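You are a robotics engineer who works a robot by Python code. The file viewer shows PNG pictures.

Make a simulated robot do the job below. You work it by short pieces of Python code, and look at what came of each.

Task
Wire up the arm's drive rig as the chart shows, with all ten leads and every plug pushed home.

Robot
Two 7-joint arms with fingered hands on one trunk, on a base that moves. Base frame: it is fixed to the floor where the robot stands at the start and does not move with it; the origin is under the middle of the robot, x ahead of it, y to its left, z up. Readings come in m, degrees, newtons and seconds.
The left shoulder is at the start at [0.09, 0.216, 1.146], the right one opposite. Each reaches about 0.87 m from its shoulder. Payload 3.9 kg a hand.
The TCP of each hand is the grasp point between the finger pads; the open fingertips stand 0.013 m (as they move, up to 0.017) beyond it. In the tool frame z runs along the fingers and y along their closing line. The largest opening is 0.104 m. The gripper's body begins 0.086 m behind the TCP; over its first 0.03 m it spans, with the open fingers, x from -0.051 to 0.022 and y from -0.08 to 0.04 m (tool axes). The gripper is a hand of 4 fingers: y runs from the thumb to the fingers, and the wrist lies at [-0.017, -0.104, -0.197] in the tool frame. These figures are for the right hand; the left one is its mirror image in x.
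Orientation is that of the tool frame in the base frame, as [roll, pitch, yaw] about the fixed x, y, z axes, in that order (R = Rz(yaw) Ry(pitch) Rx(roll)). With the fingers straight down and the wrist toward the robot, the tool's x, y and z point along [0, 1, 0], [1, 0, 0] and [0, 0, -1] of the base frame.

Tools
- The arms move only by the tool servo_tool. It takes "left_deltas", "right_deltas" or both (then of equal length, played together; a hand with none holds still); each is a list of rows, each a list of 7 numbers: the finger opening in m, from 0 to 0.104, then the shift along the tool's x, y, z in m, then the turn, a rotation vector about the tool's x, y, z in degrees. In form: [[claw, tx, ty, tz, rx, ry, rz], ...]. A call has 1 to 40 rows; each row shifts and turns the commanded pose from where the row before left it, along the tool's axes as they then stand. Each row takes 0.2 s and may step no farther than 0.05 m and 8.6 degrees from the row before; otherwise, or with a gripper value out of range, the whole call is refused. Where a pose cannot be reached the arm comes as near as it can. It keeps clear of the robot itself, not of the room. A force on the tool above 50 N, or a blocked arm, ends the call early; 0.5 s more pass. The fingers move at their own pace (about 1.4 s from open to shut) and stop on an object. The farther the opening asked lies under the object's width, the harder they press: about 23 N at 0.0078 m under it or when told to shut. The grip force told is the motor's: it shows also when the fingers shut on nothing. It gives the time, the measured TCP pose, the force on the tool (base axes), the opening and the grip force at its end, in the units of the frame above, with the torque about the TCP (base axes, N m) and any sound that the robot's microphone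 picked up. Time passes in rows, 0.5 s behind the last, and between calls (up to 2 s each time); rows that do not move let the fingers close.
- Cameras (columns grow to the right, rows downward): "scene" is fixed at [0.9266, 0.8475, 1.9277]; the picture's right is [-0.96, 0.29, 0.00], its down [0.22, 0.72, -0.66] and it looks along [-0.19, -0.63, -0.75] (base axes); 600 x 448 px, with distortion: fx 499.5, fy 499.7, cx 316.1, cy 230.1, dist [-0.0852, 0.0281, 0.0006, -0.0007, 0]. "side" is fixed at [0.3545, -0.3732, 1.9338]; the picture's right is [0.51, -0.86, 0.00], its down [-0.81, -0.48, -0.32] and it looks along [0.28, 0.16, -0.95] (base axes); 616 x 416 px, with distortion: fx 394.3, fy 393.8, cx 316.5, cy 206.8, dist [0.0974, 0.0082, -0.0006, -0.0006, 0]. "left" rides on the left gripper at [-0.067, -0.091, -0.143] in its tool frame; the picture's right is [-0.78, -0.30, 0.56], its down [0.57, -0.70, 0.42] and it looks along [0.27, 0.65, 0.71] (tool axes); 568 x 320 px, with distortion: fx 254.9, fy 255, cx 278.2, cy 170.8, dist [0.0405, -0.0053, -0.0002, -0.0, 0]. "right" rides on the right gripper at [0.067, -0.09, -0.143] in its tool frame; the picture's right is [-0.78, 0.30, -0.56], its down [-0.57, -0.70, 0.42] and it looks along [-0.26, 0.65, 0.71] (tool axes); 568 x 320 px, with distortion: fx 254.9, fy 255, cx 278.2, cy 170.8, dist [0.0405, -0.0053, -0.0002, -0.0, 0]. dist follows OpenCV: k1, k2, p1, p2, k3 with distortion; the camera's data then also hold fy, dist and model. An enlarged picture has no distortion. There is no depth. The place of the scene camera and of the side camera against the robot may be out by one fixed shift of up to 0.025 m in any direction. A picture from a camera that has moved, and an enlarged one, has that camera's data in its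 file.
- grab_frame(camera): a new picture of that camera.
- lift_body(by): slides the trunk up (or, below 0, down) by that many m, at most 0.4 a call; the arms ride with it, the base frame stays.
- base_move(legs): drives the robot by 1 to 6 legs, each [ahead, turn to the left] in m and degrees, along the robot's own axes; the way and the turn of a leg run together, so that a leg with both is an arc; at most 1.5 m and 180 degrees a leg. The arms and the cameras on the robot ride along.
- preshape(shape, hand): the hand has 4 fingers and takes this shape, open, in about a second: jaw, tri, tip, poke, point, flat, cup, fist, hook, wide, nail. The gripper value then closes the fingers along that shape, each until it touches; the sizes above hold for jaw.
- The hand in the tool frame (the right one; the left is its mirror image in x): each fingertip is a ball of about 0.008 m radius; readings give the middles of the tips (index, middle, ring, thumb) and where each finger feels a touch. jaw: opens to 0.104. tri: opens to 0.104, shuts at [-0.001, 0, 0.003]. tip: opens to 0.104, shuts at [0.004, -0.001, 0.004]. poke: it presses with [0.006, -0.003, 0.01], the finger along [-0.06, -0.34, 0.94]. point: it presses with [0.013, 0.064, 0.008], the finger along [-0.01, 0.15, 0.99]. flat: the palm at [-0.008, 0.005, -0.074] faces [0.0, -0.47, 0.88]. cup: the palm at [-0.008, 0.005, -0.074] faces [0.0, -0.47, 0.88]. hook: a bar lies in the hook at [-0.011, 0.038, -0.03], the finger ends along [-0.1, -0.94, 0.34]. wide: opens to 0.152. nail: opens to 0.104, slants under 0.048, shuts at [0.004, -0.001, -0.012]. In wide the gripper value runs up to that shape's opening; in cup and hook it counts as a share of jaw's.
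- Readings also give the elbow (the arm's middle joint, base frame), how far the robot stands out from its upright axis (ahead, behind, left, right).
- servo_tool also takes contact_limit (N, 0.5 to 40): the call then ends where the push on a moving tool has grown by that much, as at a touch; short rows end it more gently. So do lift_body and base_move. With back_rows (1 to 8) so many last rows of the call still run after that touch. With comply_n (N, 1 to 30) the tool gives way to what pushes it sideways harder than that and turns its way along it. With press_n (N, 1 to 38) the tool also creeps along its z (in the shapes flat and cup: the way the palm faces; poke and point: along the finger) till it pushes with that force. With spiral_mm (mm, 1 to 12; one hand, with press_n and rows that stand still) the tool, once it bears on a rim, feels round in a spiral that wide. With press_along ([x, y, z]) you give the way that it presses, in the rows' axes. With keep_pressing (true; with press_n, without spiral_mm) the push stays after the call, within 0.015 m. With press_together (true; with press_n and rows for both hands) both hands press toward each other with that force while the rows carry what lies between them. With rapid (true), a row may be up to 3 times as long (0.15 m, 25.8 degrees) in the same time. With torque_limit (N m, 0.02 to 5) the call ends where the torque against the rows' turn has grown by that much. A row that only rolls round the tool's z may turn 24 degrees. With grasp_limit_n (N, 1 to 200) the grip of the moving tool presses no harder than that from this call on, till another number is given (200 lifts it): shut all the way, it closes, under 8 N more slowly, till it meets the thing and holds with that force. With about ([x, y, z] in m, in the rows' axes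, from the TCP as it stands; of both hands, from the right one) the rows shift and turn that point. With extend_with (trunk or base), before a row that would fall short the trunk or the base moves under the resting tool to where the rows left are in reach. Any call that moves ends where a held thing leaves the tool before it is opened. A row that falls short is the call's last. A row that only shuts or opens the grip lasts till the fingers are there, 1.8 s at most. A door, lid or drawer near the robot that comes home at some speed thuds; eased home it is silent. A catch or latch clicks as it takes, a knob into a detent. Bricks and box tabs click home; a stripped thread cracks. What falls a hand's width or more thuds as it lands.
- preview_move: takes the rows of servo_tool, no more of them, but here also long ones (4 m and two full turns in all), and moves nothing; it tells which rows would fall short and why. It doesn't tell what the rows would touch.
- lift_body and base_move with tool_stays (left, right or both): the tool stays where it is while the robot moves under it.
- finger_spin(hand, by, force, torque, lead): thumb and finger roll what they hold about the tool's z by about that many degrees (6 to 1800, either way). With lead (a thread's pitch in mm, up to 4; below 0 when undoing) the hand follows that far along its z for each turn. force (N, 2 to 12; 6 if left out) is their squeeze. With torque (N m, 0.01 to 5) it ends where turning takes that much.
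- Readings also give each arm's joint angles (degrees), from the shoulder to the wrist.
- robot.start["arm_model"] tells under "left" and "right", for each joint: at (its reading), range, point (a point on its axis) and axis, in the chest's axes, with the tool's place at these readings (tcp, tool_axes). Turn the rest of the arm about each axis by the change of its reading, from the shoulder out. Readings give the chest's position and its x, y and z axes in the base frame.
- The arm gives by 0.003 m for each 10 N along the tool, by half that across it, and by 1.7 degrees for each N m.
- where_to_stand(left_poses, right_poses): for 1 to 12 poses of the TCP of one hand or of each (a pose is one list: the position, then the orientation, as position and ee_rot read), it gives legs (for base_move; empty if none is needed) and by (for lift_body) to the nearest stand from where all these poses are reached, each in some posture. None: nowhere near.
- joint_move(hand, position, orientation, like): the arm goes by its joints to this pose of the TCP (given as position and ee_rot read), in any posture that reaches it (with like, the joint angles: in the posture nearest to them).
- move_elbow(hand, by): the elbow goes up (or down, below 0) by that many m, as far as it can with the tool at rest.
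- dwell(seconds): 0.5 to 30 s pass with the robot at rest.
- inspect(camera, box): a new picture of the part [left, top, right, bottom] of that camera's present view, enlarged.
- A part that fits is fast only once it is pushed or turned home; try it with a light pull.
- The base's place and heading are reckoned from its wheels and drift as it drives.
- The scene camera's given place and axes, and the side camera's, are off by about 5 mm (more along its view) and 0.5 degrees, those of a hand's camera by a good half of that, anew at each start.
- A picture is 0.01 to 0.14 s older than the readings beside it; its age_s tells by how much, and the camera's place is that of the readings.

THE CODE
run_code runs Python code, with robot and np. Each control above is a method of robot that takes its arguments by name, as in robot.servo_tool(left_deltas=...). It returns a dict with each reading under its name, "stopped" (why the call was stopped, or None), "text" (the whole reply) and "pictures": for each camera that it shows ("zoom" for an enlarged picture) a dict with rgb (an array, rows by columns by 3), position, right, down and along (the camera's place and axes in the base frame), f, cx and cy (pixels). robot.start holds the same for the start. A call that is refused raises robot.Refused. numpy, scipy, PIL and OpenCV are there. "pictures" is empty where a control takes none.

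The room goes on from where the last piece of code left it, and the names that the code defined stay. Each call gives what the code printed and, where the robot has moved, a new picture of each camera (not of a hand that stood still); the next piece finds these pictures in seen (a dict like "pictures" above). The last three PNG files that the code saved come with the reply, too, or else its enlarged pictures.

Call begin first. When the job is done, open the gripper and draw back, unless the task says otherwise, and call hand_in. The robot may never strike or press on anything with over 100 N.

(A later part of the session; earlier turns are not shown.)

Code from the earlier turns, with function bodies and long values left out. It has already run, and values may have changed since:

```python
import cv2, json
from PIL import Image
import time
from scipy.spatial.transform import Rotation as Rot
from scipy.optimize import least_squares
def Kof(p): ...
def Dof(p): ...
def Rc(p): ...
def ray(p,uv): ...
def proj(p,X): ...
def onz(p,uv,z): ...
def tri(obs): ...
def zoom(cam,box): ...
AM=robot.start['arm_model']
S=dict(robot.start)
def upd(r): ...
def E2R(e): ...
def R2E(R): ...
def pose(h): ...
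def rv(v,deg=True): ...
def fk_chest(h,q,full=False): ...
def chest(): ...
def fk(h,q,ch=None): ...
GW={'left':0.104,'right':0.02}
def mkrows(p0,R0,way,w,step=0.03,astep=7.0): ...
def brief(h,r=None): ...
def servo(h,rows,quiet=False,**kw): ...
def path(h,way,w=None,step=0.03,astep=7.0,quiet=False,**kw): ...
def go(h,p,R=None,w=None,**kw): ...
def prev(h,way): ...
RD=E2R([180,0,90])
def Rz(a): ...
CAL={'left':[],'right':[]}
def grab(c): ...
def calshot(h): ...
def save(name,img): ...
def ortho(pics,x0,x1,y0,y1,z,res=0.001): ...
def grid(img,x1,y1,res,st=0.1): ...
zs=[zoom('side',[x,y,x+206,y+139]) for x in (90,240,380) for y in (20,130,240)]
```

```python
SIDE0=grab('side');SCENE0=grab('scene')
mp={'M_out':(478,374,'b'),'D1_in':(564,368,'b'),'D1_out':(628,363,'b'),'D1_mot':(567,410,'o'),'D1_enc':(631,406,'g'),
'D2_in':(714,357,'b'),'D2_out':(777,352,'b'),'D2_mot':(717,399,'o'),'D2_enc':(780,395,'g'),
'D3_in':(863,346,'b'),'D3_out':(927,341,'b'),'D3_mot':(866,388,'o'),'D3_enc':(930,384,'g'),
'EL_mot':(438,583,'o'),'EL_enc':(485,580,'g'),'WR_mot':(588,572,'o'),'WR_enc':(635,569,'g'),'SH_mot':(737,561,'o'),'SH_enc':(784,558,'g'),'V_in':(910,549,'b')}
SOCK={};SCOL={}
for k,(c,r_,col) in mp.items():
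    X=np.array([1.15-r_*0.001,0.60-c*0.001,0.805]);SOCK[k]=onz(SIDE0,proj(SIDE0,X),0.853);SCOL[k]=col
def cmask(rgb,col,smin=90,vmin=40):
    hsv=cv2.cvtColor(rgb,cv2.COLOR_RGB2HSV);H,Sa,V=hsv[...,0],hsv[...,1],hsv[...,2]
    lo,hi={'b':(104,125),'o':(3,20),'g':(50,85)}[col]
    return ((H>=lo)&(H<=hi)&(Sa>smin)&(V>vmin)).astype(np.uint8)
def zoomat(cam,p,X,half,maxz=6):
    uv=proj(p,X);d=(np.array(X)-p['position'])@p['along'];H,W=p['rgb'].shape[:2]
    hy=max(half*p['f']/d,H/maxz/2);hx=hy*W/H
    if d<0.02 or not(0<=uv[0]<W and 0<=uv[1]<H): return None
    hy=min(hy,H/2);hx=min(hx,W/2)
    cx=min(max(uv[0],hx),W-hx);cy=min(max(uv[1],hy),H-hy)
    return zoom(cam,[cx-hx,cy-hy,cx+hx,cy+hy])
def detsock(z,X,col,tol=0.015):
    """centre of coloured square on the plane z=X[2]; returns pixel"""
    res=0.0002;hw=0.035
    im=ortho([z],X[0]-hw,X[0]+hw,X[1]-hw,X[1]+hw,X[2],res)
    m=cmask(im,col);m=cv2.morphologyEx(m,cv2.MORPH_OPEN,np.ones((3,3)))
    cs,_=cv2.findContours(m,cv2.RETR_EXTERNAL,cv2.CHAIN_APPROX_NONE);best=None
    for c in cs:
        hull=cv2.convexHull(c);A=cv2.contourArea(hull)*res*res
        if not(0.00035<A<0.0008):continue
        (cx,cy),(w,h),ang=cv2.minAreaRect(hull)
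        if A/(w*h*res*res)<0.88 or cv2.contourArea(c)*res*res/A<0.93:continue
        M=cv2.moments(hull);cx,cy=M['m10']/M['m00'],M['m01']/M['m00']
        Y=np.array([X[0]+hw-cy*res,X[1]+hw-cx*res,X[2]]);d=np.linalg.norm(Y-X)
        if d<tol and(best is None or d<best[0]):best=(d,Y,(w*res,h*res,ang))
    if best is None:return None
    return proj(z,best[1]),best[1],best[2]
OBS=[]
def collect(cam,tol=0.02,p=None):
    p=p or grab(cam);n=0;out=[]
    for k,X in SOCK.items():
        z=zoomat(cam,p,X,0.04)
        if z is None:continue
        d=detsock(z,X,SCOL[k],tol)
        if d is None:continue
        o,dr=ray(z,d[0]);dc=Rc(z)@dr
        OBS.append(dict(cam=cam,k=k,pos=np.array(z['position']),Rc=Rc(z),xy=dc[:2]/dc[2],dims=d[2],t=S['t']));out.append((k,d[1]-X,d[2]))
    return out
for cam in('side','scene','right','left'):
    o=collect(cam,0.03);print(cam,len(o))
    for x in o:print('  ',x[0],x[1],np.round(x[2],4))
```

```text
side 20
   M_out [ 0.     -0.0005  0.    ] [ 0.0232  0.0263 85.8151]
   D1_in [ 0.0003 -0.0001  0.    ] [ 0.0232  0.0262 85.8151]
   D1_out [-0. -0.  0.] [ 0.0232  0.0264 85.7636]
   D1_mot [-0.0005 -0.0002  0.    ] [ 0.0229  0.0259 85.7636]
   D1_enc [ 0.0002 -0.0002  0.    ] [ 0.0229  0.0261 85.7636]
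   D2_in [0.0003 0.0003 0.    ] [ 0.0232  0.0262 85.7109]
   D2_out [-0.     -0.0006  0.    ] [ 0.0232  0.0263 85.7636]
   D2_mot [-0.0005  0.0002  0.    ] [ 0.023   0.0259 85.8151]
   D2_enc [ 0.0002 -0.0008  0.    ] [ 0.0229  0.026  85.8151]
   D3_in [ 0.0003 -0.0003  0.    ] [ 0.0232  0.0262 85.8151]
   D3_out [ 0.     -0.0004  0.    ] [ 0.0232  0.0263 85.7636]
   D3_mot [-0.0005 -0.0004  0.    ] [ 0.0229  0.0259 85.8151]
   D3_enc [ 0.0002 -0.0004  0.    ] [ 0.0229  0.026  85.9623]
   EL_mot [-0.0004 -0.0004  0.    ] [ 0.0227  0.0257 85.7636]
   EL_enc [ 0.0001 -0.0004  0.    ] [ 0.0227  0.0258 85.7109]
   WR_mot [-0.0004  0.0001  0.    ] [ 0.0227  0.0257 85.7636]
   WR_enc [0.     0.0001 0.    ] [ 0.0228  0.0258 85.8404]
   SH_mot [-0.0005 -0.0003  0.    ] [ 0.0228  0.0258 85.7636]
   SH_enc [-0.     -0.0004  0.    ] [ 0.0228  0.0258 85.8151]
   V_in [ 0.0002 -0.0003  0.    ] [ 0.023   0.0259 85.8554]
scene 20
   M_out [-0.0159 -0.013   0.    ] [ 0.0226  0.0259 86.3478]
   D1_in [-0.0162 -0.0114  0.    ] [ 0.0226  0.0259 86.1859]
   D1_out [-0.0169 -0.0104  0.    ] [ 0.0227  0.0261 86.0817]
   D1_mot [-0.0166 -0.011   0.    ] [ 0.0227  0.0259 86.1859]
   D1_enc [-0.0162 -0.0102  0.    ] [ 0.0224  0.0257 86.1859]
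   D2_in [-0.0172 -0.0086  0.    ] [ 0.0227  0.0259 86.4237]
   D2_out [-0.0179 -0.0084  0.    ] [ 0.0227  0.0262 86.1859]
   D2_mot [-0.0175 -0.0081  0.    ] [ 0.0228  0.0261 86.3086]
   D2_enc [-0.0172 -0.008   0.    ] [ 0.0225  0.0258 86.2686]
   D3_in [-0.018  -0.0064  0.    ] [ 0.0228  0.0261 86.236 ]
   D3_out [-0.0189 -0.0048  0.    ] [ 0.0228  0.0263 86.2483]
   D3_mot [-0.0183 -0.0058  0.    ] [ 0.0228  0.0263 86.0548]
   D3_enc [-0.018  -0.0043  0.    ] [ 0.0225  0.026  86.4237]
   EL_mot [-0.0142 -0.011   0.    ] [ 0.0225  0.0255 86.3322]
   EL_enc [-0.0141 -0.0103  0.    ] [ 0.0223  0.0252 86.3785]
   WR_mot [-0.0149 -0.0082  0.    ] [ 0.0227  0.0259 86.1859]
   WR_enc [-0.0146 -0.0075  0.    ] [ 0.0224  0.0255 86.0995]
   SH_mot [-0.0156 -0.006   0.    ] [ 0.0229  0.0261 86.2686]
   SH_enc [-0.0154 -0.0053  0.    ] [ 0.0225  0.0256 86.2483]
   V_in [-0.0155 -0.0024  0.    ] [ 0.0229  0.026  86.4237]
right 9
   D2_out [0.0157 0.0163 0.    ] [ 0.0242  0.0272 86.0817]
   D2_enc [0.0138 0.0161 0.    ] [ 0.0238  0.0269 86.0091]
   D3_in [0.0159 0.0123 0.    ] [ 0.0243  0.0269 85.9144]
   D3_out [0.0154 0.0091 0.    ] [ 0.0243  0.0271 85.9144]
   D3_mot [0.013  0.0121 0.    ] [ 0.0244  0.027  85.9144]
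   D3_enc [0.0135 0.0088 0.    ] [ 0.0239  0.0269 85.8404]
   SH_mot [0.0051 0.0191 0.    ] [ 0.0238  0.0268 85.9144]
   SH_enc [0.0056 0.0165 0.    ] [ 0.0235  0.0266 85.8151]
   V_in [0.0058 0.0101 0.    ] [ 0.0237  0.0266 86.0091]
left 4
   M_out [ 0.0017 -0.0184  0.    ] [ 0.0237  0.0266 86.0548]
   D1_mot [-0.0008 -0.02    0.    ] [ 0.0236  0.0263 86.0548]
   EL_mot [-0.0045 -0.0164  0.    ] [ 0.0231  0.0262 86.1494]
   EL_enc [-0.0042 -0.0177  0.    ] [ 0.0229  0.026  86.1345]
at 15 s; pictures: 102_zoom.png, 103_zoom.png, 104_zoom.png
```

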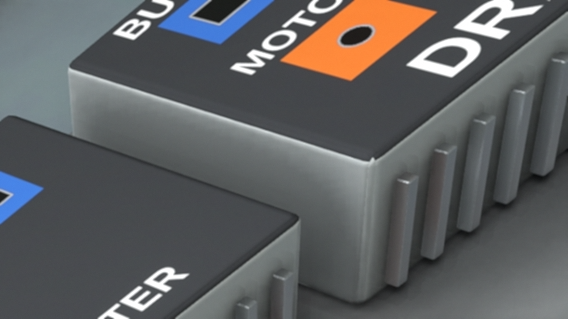

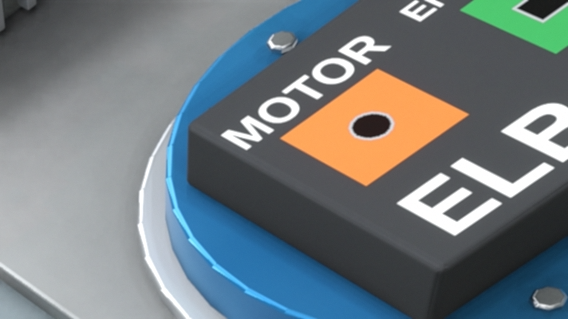

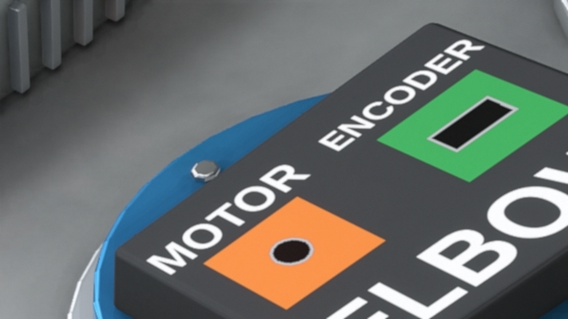

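```python
LIM={h:np.array(AM[h]['range']) for h in AM}
def ik1(h,p,R,q0,ch=None,it=60,null=0.15,qref=None):
    c,C=ch or chest();pt=C.T@(np.array(p)-c);Rt=C.T@R;q=np.array(q0,float);L=LIM[h];mid=L.mean(1);hw=(L[:,1]-L[:,0])/2
    for i in range(it):
        P,RR,pts,axs=fk_chest(h,q,True)
        e=np.r_[pt-P,0.3*Rot.from_matrix(Rt@RR.T).as_rotvec()]
        J=np.vstack([np.cross(axs,P-pts).T,0.3*axs.T])
        Ji=J.T@np.linalg.inv(J@J.T+1e-4*np.eye(6))
        g=-np.sign(q-mid)*np.abs((q-mid)/hw)**3 if qref is None else np.radians(np.array(qref)-q)
        dq=Ji@e+(null if i<it-10 else 0)*(np.eye(7)-np.linalg.pinv(J)@J)@g
        m=np.abs(dq).max()
        if m>0.3:dq*=0.3/m
        q=np.clip(q+np.degrees(dq),L[:,0],L[:,1])
    P,RR=fk_chest(h,q);err=np.linalg.norm(pt-P)+0.3*np.linalg.norm(Rot.from_matrix(Rt@RR.T).as_rotvec())
    return q,err
def margin(h,q): return float(np.min(np.minimum(q-LIM[h][:,0],LIM[h][:,1]-q)))
rng=np.random.default_rng(0)
def ikall(h,p,R,ch=None,n=12):
    out=[];L=LIM[h]
    for i in range(n):
        q0=L[:,0]+(L[:,1]-L[:,0])*(0.15+0.7*rng.random(7));q,e=ik1(h,p,R,q0,ch,50)
        if e<0.002 and not any(np.abs(q-o).max()<40 for o in out):out.append(q)
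    return sorted(out,key=lambda q:-margin(h,q))
SG={'right':1,'left':-1}
def Rplug(h,n,d,b):
    """tool orientation for plug nose n, 'down at pick' direction d, nose b deg from tool z"""
    n=np.array(n,float);d=np.array(d,float);b=np.radians(b)
    z=np.cos(b)*n+np.sin(b)*d;x=SG[h]*(-np.sin(b)*n+np.cos(b)*d);y=np.cross(z,x);return np.array([x,y,z]).T
def dirv(a): return np.array([np.cos(np.radians(a)),np.sin(np.radians(a)),0.])
def Rpick(h,az,b=45): return Rplug(h,dirv(az),[0,0,-1],b)
def Rins(h,az,b=45): return Rplug(h,[0,0,-1],dirv(az),b)   # az: where the fingers point horizontally
def show(h,p,R,ch=None,tag=''):
    sol=ikall(h,p,R,ch);c,C=ch or chest()
    print(tag,h,[(np.round(q).astype(int).tolist(),round(margin(h,q)),np.round(c+C@fk_chest(h,q,True)[2][3],2).tolist()) for q in sol[:2]])
t0=time.time()
for dx,dz in((0.0,0.0),(0.15,0.1)):
    ch=(np.array([dx,0,1.122+dz]),np.eye(3));print(dx,dz)
    for k in('M_out','D3_out','EL_mot','V_in'):
        for h in('left','right'):show(h,SOCK[k]+[0,0,0.04],Rins(h,-4),ch,k)
print(time.time()-t0)
```

```text
0.0 0.0
M_out left [([97, 25, -105, 56, -122, 76, -17], 39, [0.38, 0.22, 1.17]), ([49, 2, -31, 59, -26, -88, 138], 25, [0.31, 0.18, 0.95])]
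M_out right []
D3_out left []
D3_out right [([89, 46, -103, 55, -126, 65, -25], 38, [0.36, -0.33, 1.17]), ([48, 0, 12, 54, -50, -68, 119], 23, [0.31, -0.19, 0.95])]
EL_mot left [([109, 44, -114, 110, -121, 89, 14], 26, [0.35, 0.29, 1.25]), ([6, -8, -19, 126, 127, 94, -82], 15, [0.12, 0.17, 0.84])]
EL_mot right []
V_in left []
V_in right [([11, -3, -6, 108, -47, -85, 109], 20, [0.15, -0.2, 0.84]), ([57, 74, -62, 114, -150, 96, -18], 14, [0.25, -0.46, 1.11])]
0.15 0.1
M_out left [([97, 26, -117, 86, -124, 82, 14], 30, [0.53, 0.23, 1.27]), ([94, 30, -123, 104, 48, -87, -149], 23, [0.53, 0.26, 1.26])]
M_out right [([91, -15, -106, 30, -118, 92, -1], 8, [0.47, -0.05, 1.18])]
D3_out left []
D3_out right [([12, 0, -4, 88, -47, -71, 122], 23, [0.31, -0.22, 0.95]), ([11, 2, 8, 104, 142, 73, -78], 22, [0.3, -0.23, 0.94])]
EL_mot left [([-26, 3, -46, 119, -69, -84, 135], 25, [0.11, 0.21, 0.95]), ([116, 11, -132, 119, -109, 80, 55], 15, [0.5, 0.13, 1.34])]
EL_mot right [([105, -20, -109, 60, -96, 102, 28], 3, [0.45, -0.01, 1.23])]
V_in left []
V_in right [([-27, 2, -19, 124, -54, -72, 124], 20, [0.11, -0.22, 0.95]), ([44, 79, -98, 137, 3, -101, -160], 7, [0.34, -0.49, 1.18])]
13.151402711868286
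at 15 s; pictures: none, as the robot has not moved
```

```python
for k in SOCK: SOCK[k]=tri([(SIDE0,proj(SIDE0,SOCK[k])),(SCENE0,proj(SCENE0,[o for o in OBS if o['cam']=='scene' and o['k']==k][0]['pos']+[o for o in OBS if o['cam']=='scene' and o['k']==k][0]['Rc'].T@np.r_[[o for o in OBS if o['cam']=='scene' and o['k']==k][0]['xy'],1]))])[0]
print(SOCK['D1_in'],SOCK['V_in'],SOCK['EL_mot'])
print('chart TL',tri([(SIDE0,(357,63)),(SCENE0,(181,181))]),'TR',tri([(SIDE0,(521,121)),(SCENE0,(152,97))]),'BL',tri([(SIDE0,(330,156)),(SCENE0,(249,236))]))
def still(h,n=3): return servo(h,[[GW[h],0,0,0,0,0,0]]*n,quiet=True)
for p,R in [([0.55,-0.35,1.05],RD),([0.60,-0.25,1.02],Rz(30)@RD),([0.60,-0.10,1.02],Rz(20)@RD),([0.62,-0.25,1.05],Rz(-30)@RD)]:
    go('right',p,R);still('right');print(len(collect('right',0.03)),pose('right')[0])
```

```text
[0.7541 0.0151 0.8668] [ 0.5829 -0.3106  0.8611] [0.552  0.1349 0.8656]
chart TL (array([ 0.9855, -0.117 ,  1.0826]), [0.0027, 0.0027]) TR (array([ 1.0319, -0.5335,  1.0759]), [0.0079, 0.0079]) BL (array([ 0.8411, -0.1286,  0.8113]), [0.0057, 0.0057])
right p=[0.5513, -0.3495, 1.0544] e=[-179.7, 0.0, 90.0] F=[0.1, 0.4, 0.6] w=0.0212 g=0.1 q=[-8.3, 123.4, 13.8, 118.5, 98.0, -47.5, 40.5]
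13 [ 0.5513 -0.35    1.053 ]
right p=[0.5981, -0.2506, 1.0199] e=[-179.9, 0.1, 119.6] F=[0.3, -0.1, 0.2] w=0.0212 g=0.0 q=[-42.2, 139.8, 43.1, 103.2, 126.5, -34.9, 1.1]
15 [ 0.5976 -0.2502  1.0196]
right p=[0.5988, -0.1103, 1.0205] e=[179.7, -0.1, 110.8] F=[-0.2, -0.3, -0.2] w=0.0212 g=0.0 q=[-65.6, 146.8, 74.5, 108.5, 87.6, -45.5, 48.2] | right hand out of reach, approached as far as the arm can: row 6 (row 6: joint 1, 2 at its end (1 is at the shoulder); short by 0.01 m and 1.0 degrees)
9 [ 0.5986 -0.1095  1.0202]
right p=[0.6193, -0.2518, 1.0486] e=[-179.7, -0.2, 60.2] F=[-0.4, 0.6, -0.7] w=0.0212 g=0.0 q=[-53.7, 144.8, 60.0, 104.2, 84.7, -66.0, 86.4]
9 [ 0.619  -0.2503  1.0504]
at 25 s; pictures: scene, right, side, 174_zoom.png, 175_zoom.png, 176_zoom.png
```

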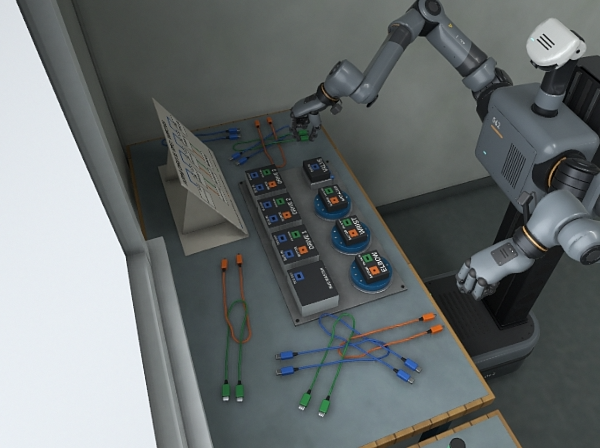

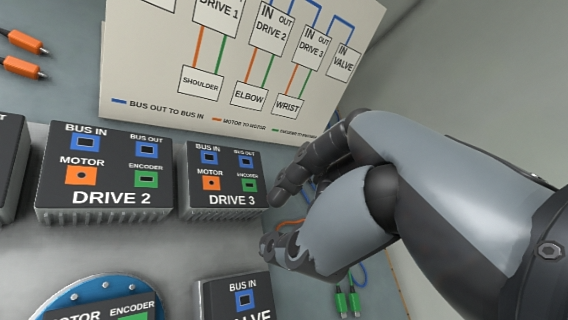

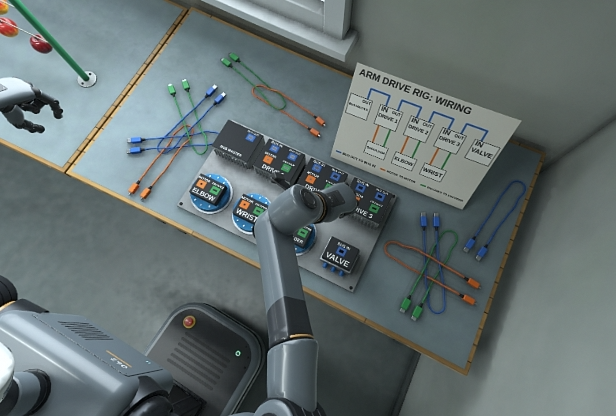

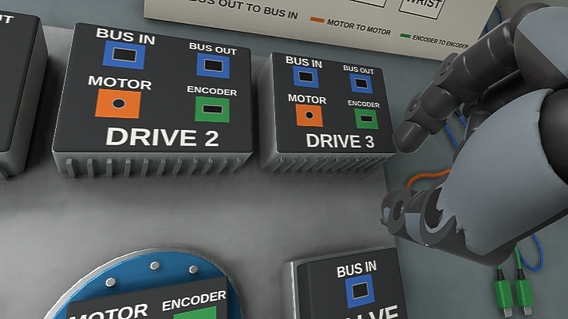

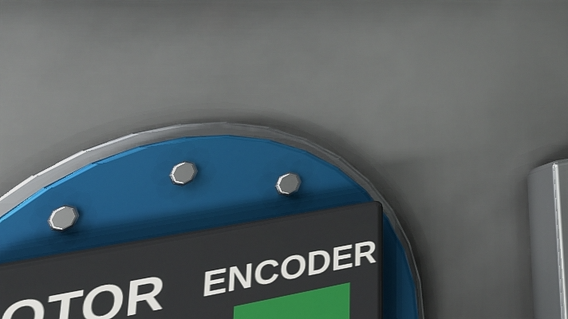

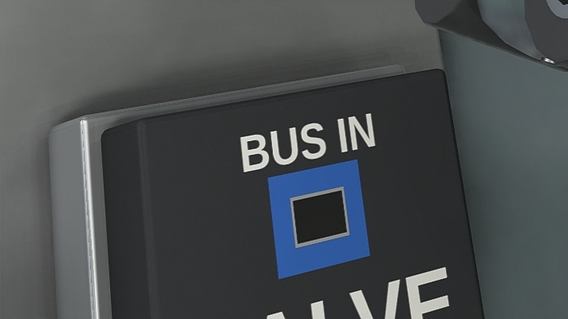

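```python
for dx,dz in((0.0,0.0),(0.12,0.0)):
    ch=(np.array([dx,0,1.122+dz]),np.eye(3));print(dx,dz)
    for az in(45,20,-20,-55,-90,-135,180,135):
        show('right',[0.66,-0.55,0.82],Rpick('right',az),ch,az)
print(S['trunk travel left (down, up)'],S['chest position'])
```

```text
0.0 0.0
45 right []
20 right []
-20 right [([22, 49, 10, 67, 82, -62, -110], 53, [0.2, -0.44, 0.96]), ([26, 63, -24, 44, -51, 51, 41], 42, [0.19, -0.47, 1.01])]
-55 right [([35, 83, -65, 83, 20, -13, 20], 61, [0.18, -0.5, 1.1]), ([24, 75, -33, 67, -98, 21, 120], 52, [0.17, -0.49, 1.06])]
-90 right [([41, 70, -62, 80, 18, -53, 36], 62, [0.22, -0.47, 1.06]), ([24, 41, -13, 75, -3, -59, 3], 56, [0.21, -0.4, 0.93])]
-135 right [([60, 39, -65, 31, 25, -80, 46], 29, [0.34, -0.33, 1.03]), ([62, 22, 10, 10, -47, -70, 36], 8, [0.36, -0.28, 1.04])]
180 right []
135 right []
0.12 0.0
45 right []
20 right [([44, 78, -89, 37, 0, 87, -4], 28, [0.32, -0.48, 1.08]), ([32, 70, -48, 29, -31, 92, 4], 23, [0.32, -0.48, 1.04])]
-20 right [([-4, 51, 21, 71, -81, 62, 52], 53, [0.2, -0.45, 0.95]), ([3, 98, -45, 85, 14, 32, 7], 49, [0.22, -0.51, 1.14])]
-55 right [([-2, 100, -38, 95, -39, -7, 83], 47, [0.21, -0.51, 1.15]), ([-3, 26, 22, 108, 32, -57, -64], 36, [0.2, -0.36, 0.87])]
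-90 right [([2, 27, 7, 101, -11, -64, -13], 43, [0.23, -0.36, 0.87]), ([1, 75, -25, 105, 8, -60, 33], 39, [0.22, -0.5, 1.04])]
-135 right [([75, 73, -97, 72, -129, 83, -124], 32, [0.39, -0.44, 1.15]), ([34, 1, 34, 70, -65, -76, 9], 24, [0.38, -0.23, 0.9])]
180 right [([71, 24, 85, 24, 64, 94, -140], 21, [0.48, -0.31, 1.07]), ([66, 39, -86, 22, 62, -104, 70], 11, [0.46, -0.33, 1.05])]
135 right []
[-0.575, 0.365] [-0.0001, 0.0001, 1.1229]
at 25 s; pictures: none, as the robot has not moved
```

```python
def jmove(h,p,R,like=None):
    kw=dict(hand=h,position=[float(x) for x in p],orientation=[float(x) for x in R2E(R)])
    if like is not None: kw['like']=[float(x) for x in like]
    r=upd(robot.joint_move(**kw));brief(h,r);return r
go('right',[0.55,-0.35,1.12],RD)
show('right',[0.55,-0.35,1.12],RD)
show('right',[0.62,-0.30,1.05],Rins('right',-4))
show('right',[0.62,-0.30,1.05],Rins('right',40))
show('left',[0.55,0.25,1.12],RD)
show('left',[0.62,0.15,1.05],Rins('left',-4))
```

```text
right p=[0.5485, -0.3501, 1.1192] e=[179.9, 0.3, 90.0] F=[-1.0, 0.3, 0.0] w=0.0212 g=0.2 q=[-44.7, 116.4, 62.7, 111.2, 96.1, -64.2, 36.9]
 right [([37, 90, -9, 116, 82, -83, 37], 28, [0.16, -0.5, 1.16]), ([78, 105, -58, 119, 92, -68, 38], 25, [0.13, -0.49, 1.23])]
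 right [([100, 78, -89, 107, -126, 94, -23], 21, [0.25, -0.44, 1.24]), ([36, 1, -2, 106, -44, -103, 97], 12, [0.27, -0.2, 0.9])]
 right [([34, 93, -21, 110, -118, 55, -75], 34, [0.15, -0.5, 1.16]), ([28, 14, 9, 121, 5, -95, 68], 20, [0.24, -0.28, 0.89])]
 left [([92, 94, -68, 103, -88, 74, -146], 26, [0.18, 0.47, 1.24]), ([56, 81, -25, 123, 77, -90, 52], 21, [0.22, 0.48, 1.15])]
 left [([111, 58, -96, 102, -118, 95, -14], 20, [0.31, 0.35, 1.28]), ([35, -15, -2, 119, 124, 103, -101], 8, [0.25, 0.13, 0.91])]
at 26 s; pictures: scene, right, side
```

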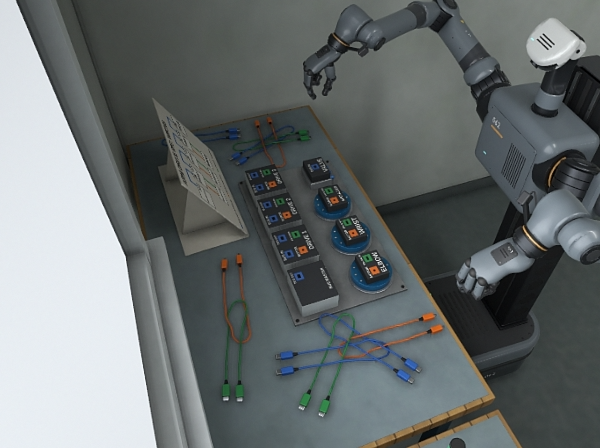

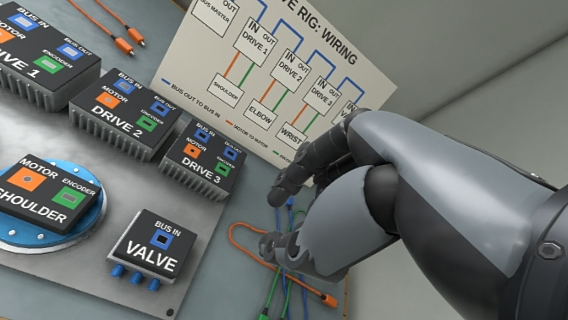

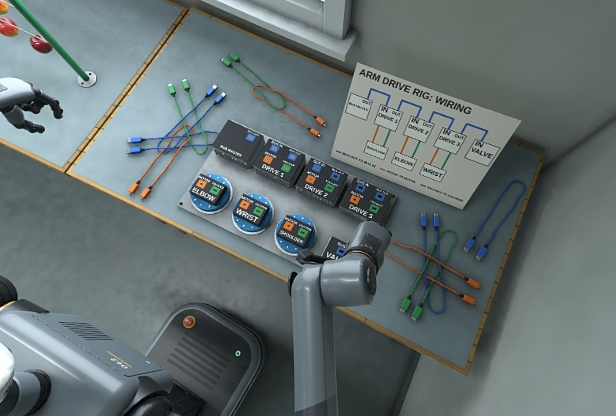

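```python
still('right');print(len(collect('right',0.02)))
jmove('right',[0.62,-0.30,1.10],Rins('right',20),[70,85,-60,108,-122,75,-45])
for p,R in [([0.66,-0.28,1.0],Rins('right',20)),([0.70,-0.28,0.98],Rins('right',-4)),([0.60,-0.25,0.97],Rins('right',0)),([0.62,-0.12,0.98],Rins('right',30)),([0.55,-0.40,1.1],Rins('right',30))]:
    go('right',p,R);still('right');print(len(collect('right',0.02)),pose('right')[0])
save('a.png',grab('right')['rgb'])
```

```text
14
right p=[0.6201, -0.3002, 1.0996] e=[179.7, -45.1, 20.2] F=[-0.5, 0.0, 0.1] w=0.0212 g=0.0 q=[73.0, 92.0, -52.7, 112.3, -123.5, 77.7, -52.7]
right p=[0.6599, -0.28, 1.0013] e=[179.8, -45.0, 20.1] F=[-0.7, 0.9, 0.0] w=0.0212 g=0.0 q=[68.2, 80.7, -60.2, 107.7, -137.0, 73.7, -43.8]
3 [ 0.6603 -0.2797  1.0013]
right p=[0.6981, -0.2777, 0.9791] e=[-179.9, -44.4, -4.2] F=[-0.4, 0.8, -1.1] w=0.0212 g=0.0 q=[73.4, 60.4, -63.3, 89.3, -145.1, 95.6, -31.2]
3 [ 0.6981 -0.2781  0.9791]
right p=[0.6021, -0.2528, 0.9715] e=[-180.0, -45.5, -0.2] F=[0.2, 0.1, -0.2] w=0.0212 g=0.0 q=[69.8, 70.2, -63.1, 114.1, -142.7, 102.5, -21.7]
5 [ 0.6016 -0.2516  0.97  ]
right p=[0.6186, -0.1191, 0.9794] e=[180.0, -45.1, 30.3] F=[0.6, 0.0, 0.2] w=0.0212 g=0.1 q=[72.7, 64.2, -63.2, 115.1, -143.0, 84.7, -36.9]
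9 [ 0.6186 -0.1195  0.9791]
right p=[0.5487, -0.4017, 1.1006] e=[179.8, -45.1, 29.8] F=[0.5, 0.4, 0.2] w=0.0212 g=0.0 q=[68.1, 124.4, -62.1, 117.3, -100.4, 43.6, -75.6]
4 [ 0.5485 -0.4014  1.1004]
at 44 s; pictures: scene, right, side, a.png
```

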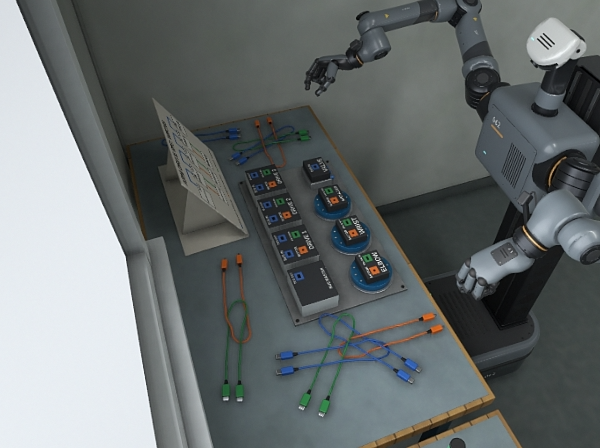

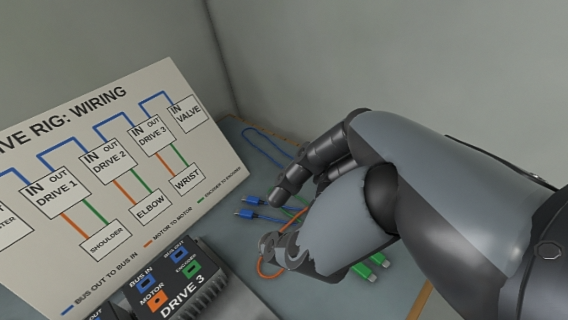

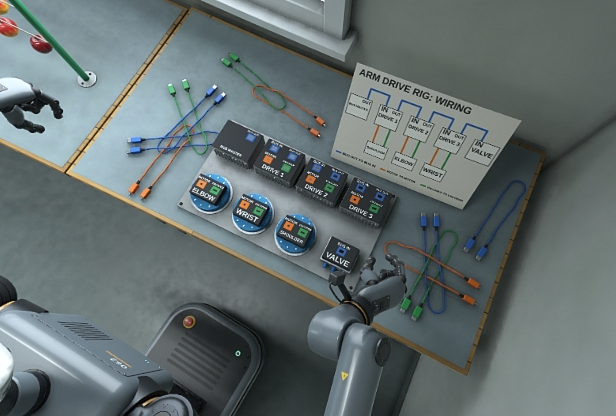

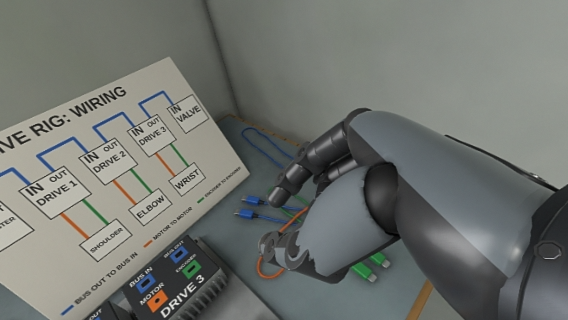

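```python
jmove('left',[0.55,0.25,1.12],RD,[56,81,-25,123,77,-90,52])
for p,R in [([0.55,0.15,1.08],RD),([0.60,0.10,1.02],Rz(-25)@RD),([0.62,0.0,1.02],Rz(-10)@RD),([0.60,0.12,1.05],Rz(30)@RD),([0.55,0.25,1.12],RD)]:
    go('left',p,R);still('left');print(len(collect('left',0.02)),pose('left')[0])
jmove('left',[0.62,0.22,1.10],Rins('left',-20),[70,85,-60,108,-122,75,-45])
for p,R in [([0.66,0.10,1.0],Rins('left',-20)),([0.68,0.0,0.98],Rins('left',-4)),([0.60,0.03,0.97],Rins('left',-10)),([0.62,-0.05,1.0],Rins('left',-35)),([0.55,0.30,1.1],Rins('left',-30))]:
    go('left',p,R);still('left');print(len(collect('left',0.02)),pose('left')[0])
save('a.png',grab('left')['rgb'][::4,::4])
```

```text
left p=[0.5514, 0.25, 1.1201] e=[-180.0, 0.1, 89.8] F=[0.2, -0.2, -0.4] w=0.0309 g=0.0 q=[54.7, 80.2, -23.7, 123.0, 75.8, -90.5, 51.6]
left p=[0.5517, 0.1504, 1.0789] e=[-179.9, 0.1, 90.3] F=[0.4, -0.4, -0.2] w=0.0309 g=0.0 q=[62.3, 66.1, -37.2, 126.3, 64.1, -95.5, 65.3]
13 [0.5521 0.1501 1.0787]
left p=[0.597, 0.0999, 1.0209] e=[-179.9, -0.4, 65.0] F=[0.4, -0.3, -0.6] w=0.0309 g=0.0 q=[60.3, 57.9, -42.5, 115.5, 63.6, -79.0, 39.3]
13 [0.5974 0.0999 1.0207]
left p=[0.6181, 0.003, 1.0187] e=[-179.8, 0.0, 79.6] F=[0.0, -0.3, -0.4] w=0.0309 g=0.2 q=[72.5, 40.5, -53.9, 104.3, 52.1, -87.4, 61.0]
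11 [0.6184 0.0025 1.0184]
left p=[0.6008, 0.1182, 1.0518] e=[180.0, 0.4, 120.3] F=[-0.1, -1.2, -0.1] w=0.0309 g=0.1 q=[75.8, 52.4, -55.2, 111.6, 55.5, -108.0, 94.2]
5 [0.6007 0.1177 1.0514]
left p=[0.5484, 0.2477, 1.1219] e=[179.9, -0.3, 90.3] F=[-0.6, 0.2, -0.7] w=0.0309 g=0.0 q=[64.4, 88.0, -35.7, 124.0, 80.8, -83.7, 53.8]
8 [0.5486 0.2474 1.1219]
left p=[0.6208, 0.218, 1.0991] e=[-179.9, 45.0, 160.2] F=[0.3, -0.7, -0.4] w=0.0309 g=0.2 q=[80.0, 79.4, -56.0, 113.0, -127.8, 88.9, -45.2]
left p=[0.6605, 0.1021, 0.9998] e=[-179.9, 45.0, 160.2] F=[0.2, 0.1, 0.1] w=0.0309 g=0.0 q=[79.6, 52.9, -65.4, 101.4, -143.0, 93.6, -33.5]
1 [0.6603 0.1026 0.9999]
left p=[0.6785, -0.0018, 0.9789] e=[179.9, 45.1, 175.7] F=[0.1, 0.2, -1.3] w=0.0309 g=0.1 q=[96.3, 23.8, -81.6, 69.3, -133.5, 100.7, -17.8]
1 [ 0.6796 -0.0019  0.9792]
left p=[0.6006, 0.0297, 0.9705] e=[179.8, 45.1, 169.9] F=[0.1, 0.3, -0.7] w=0.0309 g=0.1 q=[97.6, 37.7, -85.9, 97.1, -129.1, 102.8, -8.1]
5 [0.6005 0.0297 0.9706]
left p=[0.6188, -0.0482, 1.0017] e=[-180.0, 44.9, 144.8] F=[0.6, -0.5, 0.1] w=0.0309 g=0.0 q=[100.0, 39.3, -83.5, 97.3, -131.3, 84.1, -25.6]
7 [ 0.6189 -0.0483  1.0016]
left p=[0.5477, 0.2997, 1.0969] e=[-179.5, 45.0, 150.3] F=[-0.7, -0.7, 0.4] w=0.0309 g=0.0 q=[95.2, 112.9, -78.8, 126.9, -112.8, 61.3, -58.5]
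0 [0.5473 0.2998 1.0971]
at 79 s; pictures: scene, left, side, a.png
```

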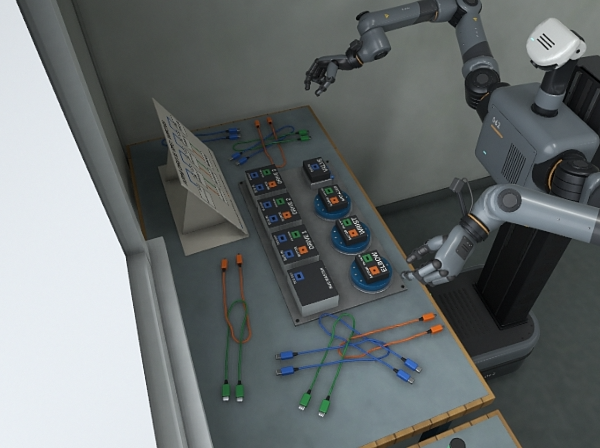

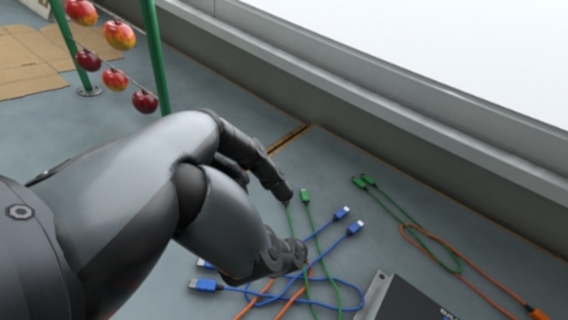

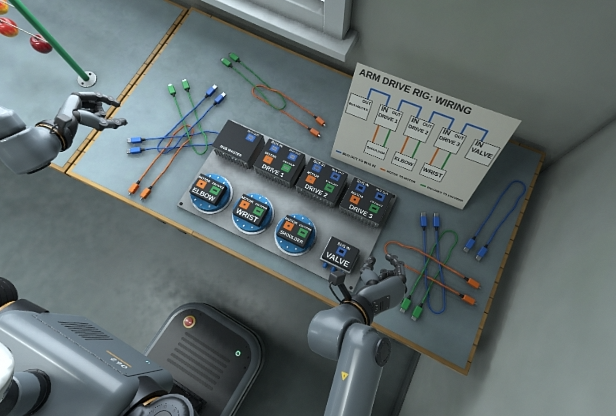

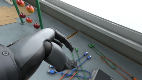

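```python
cams=['side','scene','left','right'];keys=list(SOCK)
views=sorted({(o['cam'],o['t']) for o in OBS if o['cam'] in('left','right')})
def unpack(x):
    return x[:24].reshape(4,6),x[24:84].reshape(20,3),x[84:].reshape(-1,6)
ci=np.array([cams.index(o['cam']) for o in OBS]);ki=np.array([keys.index(o['k']) for o in OBS])
vi=np.array([views.index((o['cam'],o['t'])) if o['cam'] in('left','right') else -1 for o in OBS])
Opos=np.array([o['pos'] for o in OBS]);ORc=np.array([o['Rc'] for o in OBS]);Oxy=np.array([o['xy'] for o in OBS])
def res(x,raw=False):
    C,X,V=unpack(x);Vz=np.vstack([V,np.zeros(6)]);d=C[ci]+Vz[vi]
    Y=np.einsum('nij,nj->ni',ORc,X[ki]-Opos)-d[:,:3];Y=Rot.from_rotvec(d[:,3:]).apply(Y)
    e=(Y[:,:2]/Y[:,2:]-Oxy)*Y[:,2:]
    if raw:return e
    return np.r_[e.ravel()/0.00015,(V[:,:3]/0.0004).ravel(),(V[:,3:]/0.0015).ravel(),(C[:2,:3]/0.02).ravel(),(C[2:,:3]/0.003).ravel(),(C[:,3:]/0.008).ravel()]
x0=np.r_[np.zeros(24),np.array([SOCK[k] for k in keys]).ravel(),np.zeros(6*len(views))]
sol=least_squares(res,x0,loss='soft_l1',x_scale=0.001);C,X,V=unpack(sol.x);e=res(sol.x,True)
for i,c in enumerate(cams):print(c,C[i,:3],np.degrees(C[i,3:]),'rms',np.sqrt((e[ci==i]**2).mean()))
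print('view rms',V[:,:3].std(0),np.degrees(V[:,3:].std(0)))
for k,x in zip(keys,X):print(k,x)
CC={c:C[i].copy() for i,c in enumerate(cams)}
for k,x in zip(keys,X):SOCK[k]=x.copy()
```

```text
side [-0.0104  0.0038 -0.0033] [ 0.1292  0.1226 -0.1475] rms 2.6588576983592537e-05
scene [ 0.0085  0.0036 -0.0029] [-0.6737  0.0829  0.3539] rms 5.532984463777156e-05
left [-0.0009  0.0001 -0.0041] [-0.1329 -0.0394  0.162 ] rms 9.013500048480865e-05
right [-0.0038 -0.0003 -0.003 ] [ 0.0843 -0.1508  0.005 ] rms 0.00013888290800865744
view rms [0.0003 0.0002 0.0005] [0.0439 0.0422 0.0429]
M_out [0.7362 0.096  0.8805]
D1_in [0.7419 0.0161 0.8805]
D1_out [ 0.7462 -0.0437  0.8804]
D1_mot [0.7021 0.0132 0.8804]
D1_enc [ 0.7063 -0.0466  0.8804]
D2_in [ 0.7519 -0.1237  0.8804]
D2_out [ 0.7562 -0.1835  0.8803]
D2_mot [ 0.712  -0.1266  0.8804]
D2_enc [ 0.7162 -0.1863  0.8804]
D3_in [ 0.762  -0.2634  0.8802]
D3_out [ 0.7662 -0.3233  0.8802]
D3_mot [ 0.722  -0.2663  0.8803]
D3_enc [ 0.7263 -0.3261  0.8801]
EL_mot [0.5408 0.1341 0.8806]
EL_enc [0.5439 0.0902 0.8806]
WR_mot [ 0.5508 -0.0056  0.8804]
WR_enc [ 0.554  -0.0495  0.8804]
SH_mot [ 0.5608 -0.1454  0.8804]
SH_enc [ 0.5639 -0.1893  0.8803]
V_in [ 0.5724 -0.307   0.8801]
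at 79 s; pictures: none, as the robot has not moved
```

```python
def fix(p,cam):
    p=dict(p);d=CC[cam];R=Rc(p);U,_,Vt=np.linalg.svd(R);R=U@Vt
    p['position']=np.array(p['position'])+R.T@d[:3];R2=Rot.from_rotvec(d[3:]).as_matrix()@R
    p['right'],p['down'],p['along']=R2;p['cam']=cam;return p
def grab(c): return fix(robot.grab_frame(camera=c)['pictures'][c],c)
def zoom(cam,box): return fix(robot.inspect(camera=cam,box=[int(round(b)) for b in box])['pictures']['zoom'],cam)
SIDE0=grab('side');SCENE0=grab('scene')
RIGAZ=np.degrees(np.arctan2(*(SOCK['D3_out']-SOCK['M_out'])[[1,0]]))+90;print(RIGAZ)
def look(X,half=0.05,cams=('side','scene'),name='a.png',marks=None,ret=False):
    ims=[];zs=[]
    for c in cams:
        z=zoomat(c,grab(c),X,half);zs.append(z)
        if z is None:continue
        im=z['rgb'].copy()
        if marks is not None:
            for m in np.atleast_2d(marks):
                u=proj(z,m);cv2.drawMarker(im,(int(round(u[0])),int(round(u[1]))),(255,255,0),0,7,1)
        ims.append(im)
    H=max(i.shape[0] for i in ims);ims=[np.pad(i,((0,H-i.shape[0]),(0,0),(0,0))) for i in ims]
    if name:save(name,np.hstack(ims))
    return zs
za=look([0.57,0.40,0.82],0.04,name='a.png')
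zb=look([0.81,0.42,0.82],0.04,name='b.png')
zc=look([0.46,0.29,0.82],0.04,name='c.png')
```

```text
4.085424973170092
at 79 s; pictures: a.png, b.png, c.png
```

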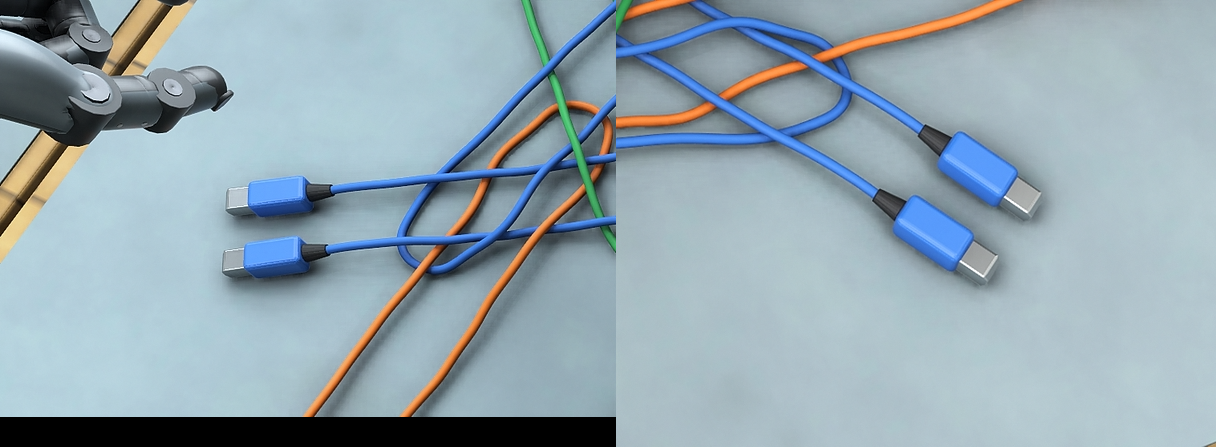

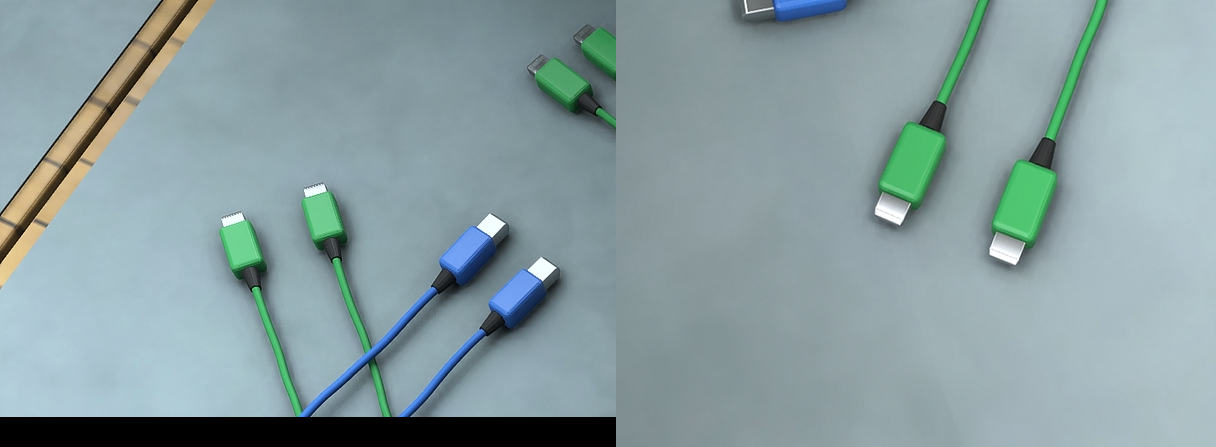

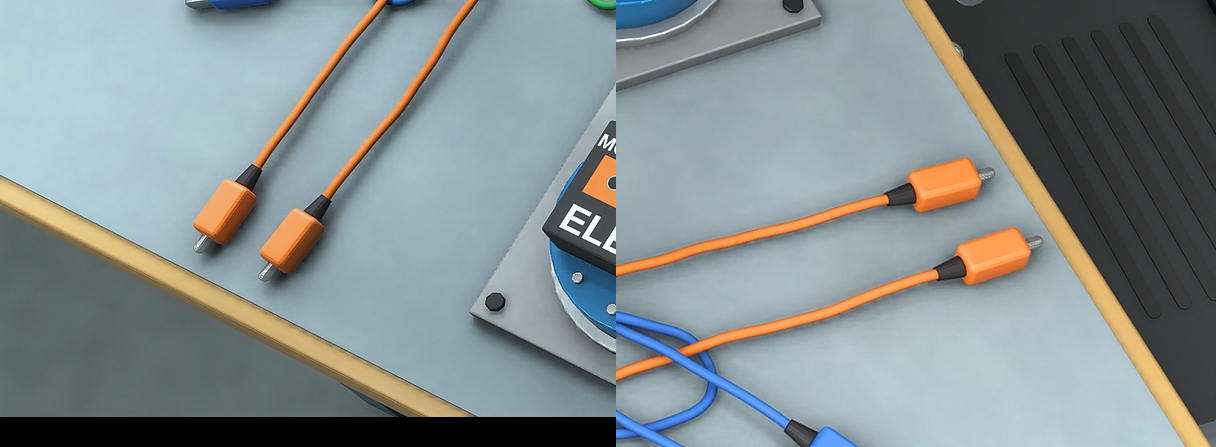

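```python
def fib(n):
    i=np.arange(n)+.5;ph=np.arccos(1-2*i/n);th=np.pi*(1+5**.5)*i
    return np.c_[np.cos(th)*np.sin(ph),np.sin(th)*np.sin(ph),np.cos(ph)]
SPH=np.vstack([fib(160)]+[np.array([[a,b,c]])/np.linalg.norm([a,b,c]) for a in(-1,1e-9,1,-1e-9) for b in(-1,1e-9,1,-1e-9) for c in(-1,1e-9,1,-1e-9) if max(abs(a),abs(b),abs(c))>.5])
def rbox(dims):
    L,W,T,r=dims;return np.sign(SPH)*(np.array([L,W,T])/2-r)+r*SPH
def pproj(z,X):
    Y=(X-z['position'])@Rc(z).T;return np.c_[z['f']*Y[:,0]/Y[:,2]+z['cx'],z['f']*Y[:,1]/Y[:,2]+z['cy']]
def hullsd(uv,pts):
    h=uv[cv2.convexHull(uv.astype(np.float32),returnPoints=False)[:,0]];e=np.roll(h,-1,0)-h;l=np.linalg.norm(e,axis=1);k=l>1e-4
    n=np.c_[e[k,1],-e[k,0]]/l[k,None];h=h[k];c=(n*h).sum(1);s=np.sign(c-n@uv.mean(0));n=n*s[:,None];c=c*s
    return (pts@n.T-c).max(1)
def chroma(rgb,col):
    f=rgb.astype(np.float32);R,G,B=f[...,0],f[...,1],f[...,2]
    return {'b':(B-(R*0.5+G*0.5))/(B+25),'o':(R-B)/(R+25),'g':(G-(R*0.6+B*0.4))/(G+25)}[col]
CTH={'b':0.27,'o':0.33,'g':0.22}
def bodymask(z,X,col,rad=0.028,op=0.0065):
    d=(np.array(X)-z['position'])@z['along'];ppm=z['f']/d
    m=((chroma(z['rgb'],col)>CTH[col])&(cmask(z['rgb'],col,50,15)>0)).astype(np.uint8)
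    m=cv2.morphologyEx(m,cv2.MORPH_CLOSE,np.ones((3,3)))
    k=int(op*ppm)|1;mo=cv2.morphologyEx(m,cv2.MORPH_OPEN,cv2.getStructuringElement(cv2.MORPH_ELLIPSE,(k,k)))
    n,lab,st,cen=cv2.connectedComponentsWithStats(mo);u=proj(z,X)
    if n<2:return None
    ds=np.linalg.norm(cen[1:]-u,axis=1);i=np.argmin(ds)
    if ds[i]>rad*ppm:return None
    k2=int(0.002*ppm)|1
    return m&cv2.dilate((lab==i+1).astype(np.uint8),np.ones((k2,k2),np.uint8)),cen[i+1],ppm
def contour(m):
    m2=cv2.resize(cv2.GaussianBlur(m.astype(np.float32),(0,0),0.8),None,fx=2,fy=2,interpolation=cv2.INTER_LINEAR)>0.45
    cs,_=cv2.findContours(m2.astype(np.uint8),cv2.RETR_EXTERNAL,cv2.CHAIN_APPROX_NONE)
    c=np.vstack([x[:,0] for x in cs]).astype(float);c=(c+0.5)/2-0.5
    return c[::max(1,len(c)//150)]
def Rflat(az):
    n=dirv(az);return np.array([n,np.cross([0,0,1],n),[0,0,1.]]).T   # plug axes: x nose, y width, z thickness
tests={'b':[([0.583,0.405,0.83],145),([0.552,0.385,0.83],145),([0.83,0.315,0.83],0),([0.82,0.275,0.83],0)],'g':[([0.78,0.42,0.83],50),([0.81,0.39,0.83],50),([0.56,-0.525,0.83],180),([0.56,-0.56,0.83],180)],'o':[([0.46,0.315,0.83],180),([0.465,0.275,0.83],180),([0.92,-0.04,0.83],-95),([0.88,-0.045,0.83],-95)]}
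DIM={}
for col,ts in tests.items():
    data=[]
    for X,az in ts:
        zs=look(X,0.04,name=None);bm=[bodymask(z,X,col) for z in zs]
        if any(b is None for b in bm):print('miss',X);continue
        X,e=tri([(z,b[1]) for z,b in zip(zs,bm)])
        if e[0]>0.002:print('bad',X,e);continue
        data.append((X,az,[(z,contour(b[0]),b[2]) for z,b in zip(zs,bm)]))
    def res(x):
        P=rbox(x[:4]);out=[]
        for i,(X,az,vs) in enumerate(data):
            y=x[4+4*i:8+4*i];W=P@Rflat(y[3]*1000).T+y[:3]
            for z,c,ppm in vs:out.append(hullsd(pproj(z,W),c)/ppm*1000)
        return np.concatenate(out)
    x0=np.r_[0.028,0.018,0.012,0.003,np.concatenate([np.r_[d[0],d[1]/1000] for d in data])]
    s=least_squares(res,x0,loss='soft_l1',f_scale=0.2,x_scale=0.001,diff_step=None)
    print(col,s.x[:4],np.sqrt((s.fun**2).mean()));print(s.x[4:].reshape(-1,4));DIM[col]=s.x[:4]
```

```text
b [0.0298 0.0166 0.0139 0.0033] 0.606131104333484
[[ 0.5684  0.4101  0.8282  0.1265]
 [ 0.5399  0.3896  0.829   0.1259]
 [ 0.8275  0.3193  0.8277 -0.0052]
 [ 0.8188  0.2802  0.8282 -0.0069]]
g [0.0285 0.018  0.011  0.002 ] 0.7143748115655054
[[ 0.7685  0.4275  0.8281  0.0521]
 [ 0.806   0.4004  0.8278  0.0504]
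 [ 0.547  -0.525   0.8264  0.179 ]
 [ 0.5441 -0.56    0.8265  0.1766]]
o [0.0296 0.015  0.0148 0.0031] 0.9563708350858808
[[ 0.4389  0.3184  0.8281  0.1827]
 [ 0.4436  0.2798  0.8281  0.1793]
 [ 0.9162 -0.039   0.8286 -0.1035]
 [ 0.873  -0.0442  0.8284 -0.0962]]
at 79 s; pictures: 436_zoom.png, 438_zoom.png, 440_zoom.png
```

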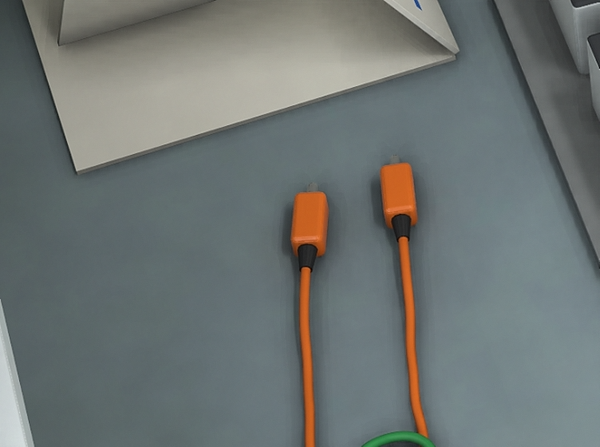

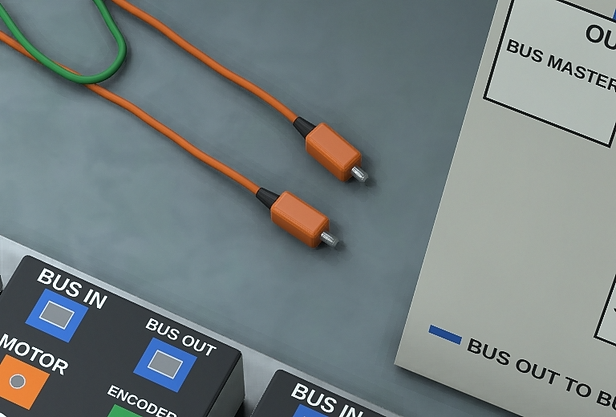

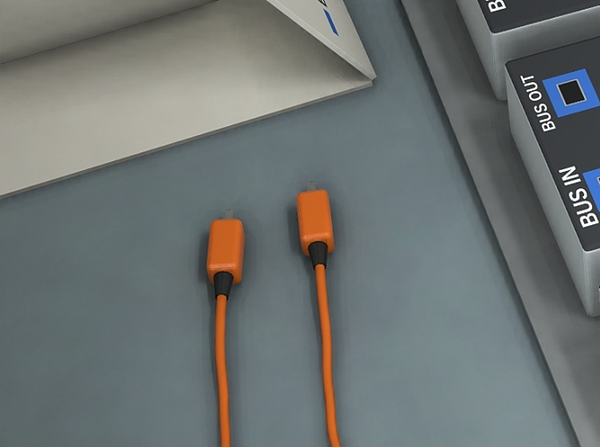

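```python
def tpts(h,P):
    p,R=pose(h);return np.atleast_2d(P)@R.T+p
servo('left',[[0.016,0,0,0,0,0,0]]);print(S['left_fingertips'])
for h,n in(('right','a.png'),('left','b.png')):
    look(tpts(h,[0,0,-0.04])[0],0.08,name=n,marks=tpts(h,S[h+'_fingertips']+[[0,0,0]]))
z=zoom('right',[230,130,400,290]);im=z['rgb'].copy()
for m in tpts('right',S['right_fingertips']+[[0,0,0]]):
    u=proj(z,m);cv2.drawMarker(im,(int(u[0]),int(u[1])),(255,255,0),0,7,1)
save('c.png',im)
```

```text
left p=[0.5474, 0.2999, 1.0971] e=[-179.5, 45.2, 150.4] F=[0.0, -0.4, -0.3] w=0.0134 g=0.1 q=[95.2, 112.8, -78.8, 126.9, -112.9, 61.4, -58.4]
[[-0.0072, 0.0157, 0.0038], [0.011, -0.0038, -0.0462], [0.03, -0.007, -0.0546], [0.0002, -0.0163, 0.0026]]
at 80 s; pictures: scene, left, side, a.png, b.png, c.png
```

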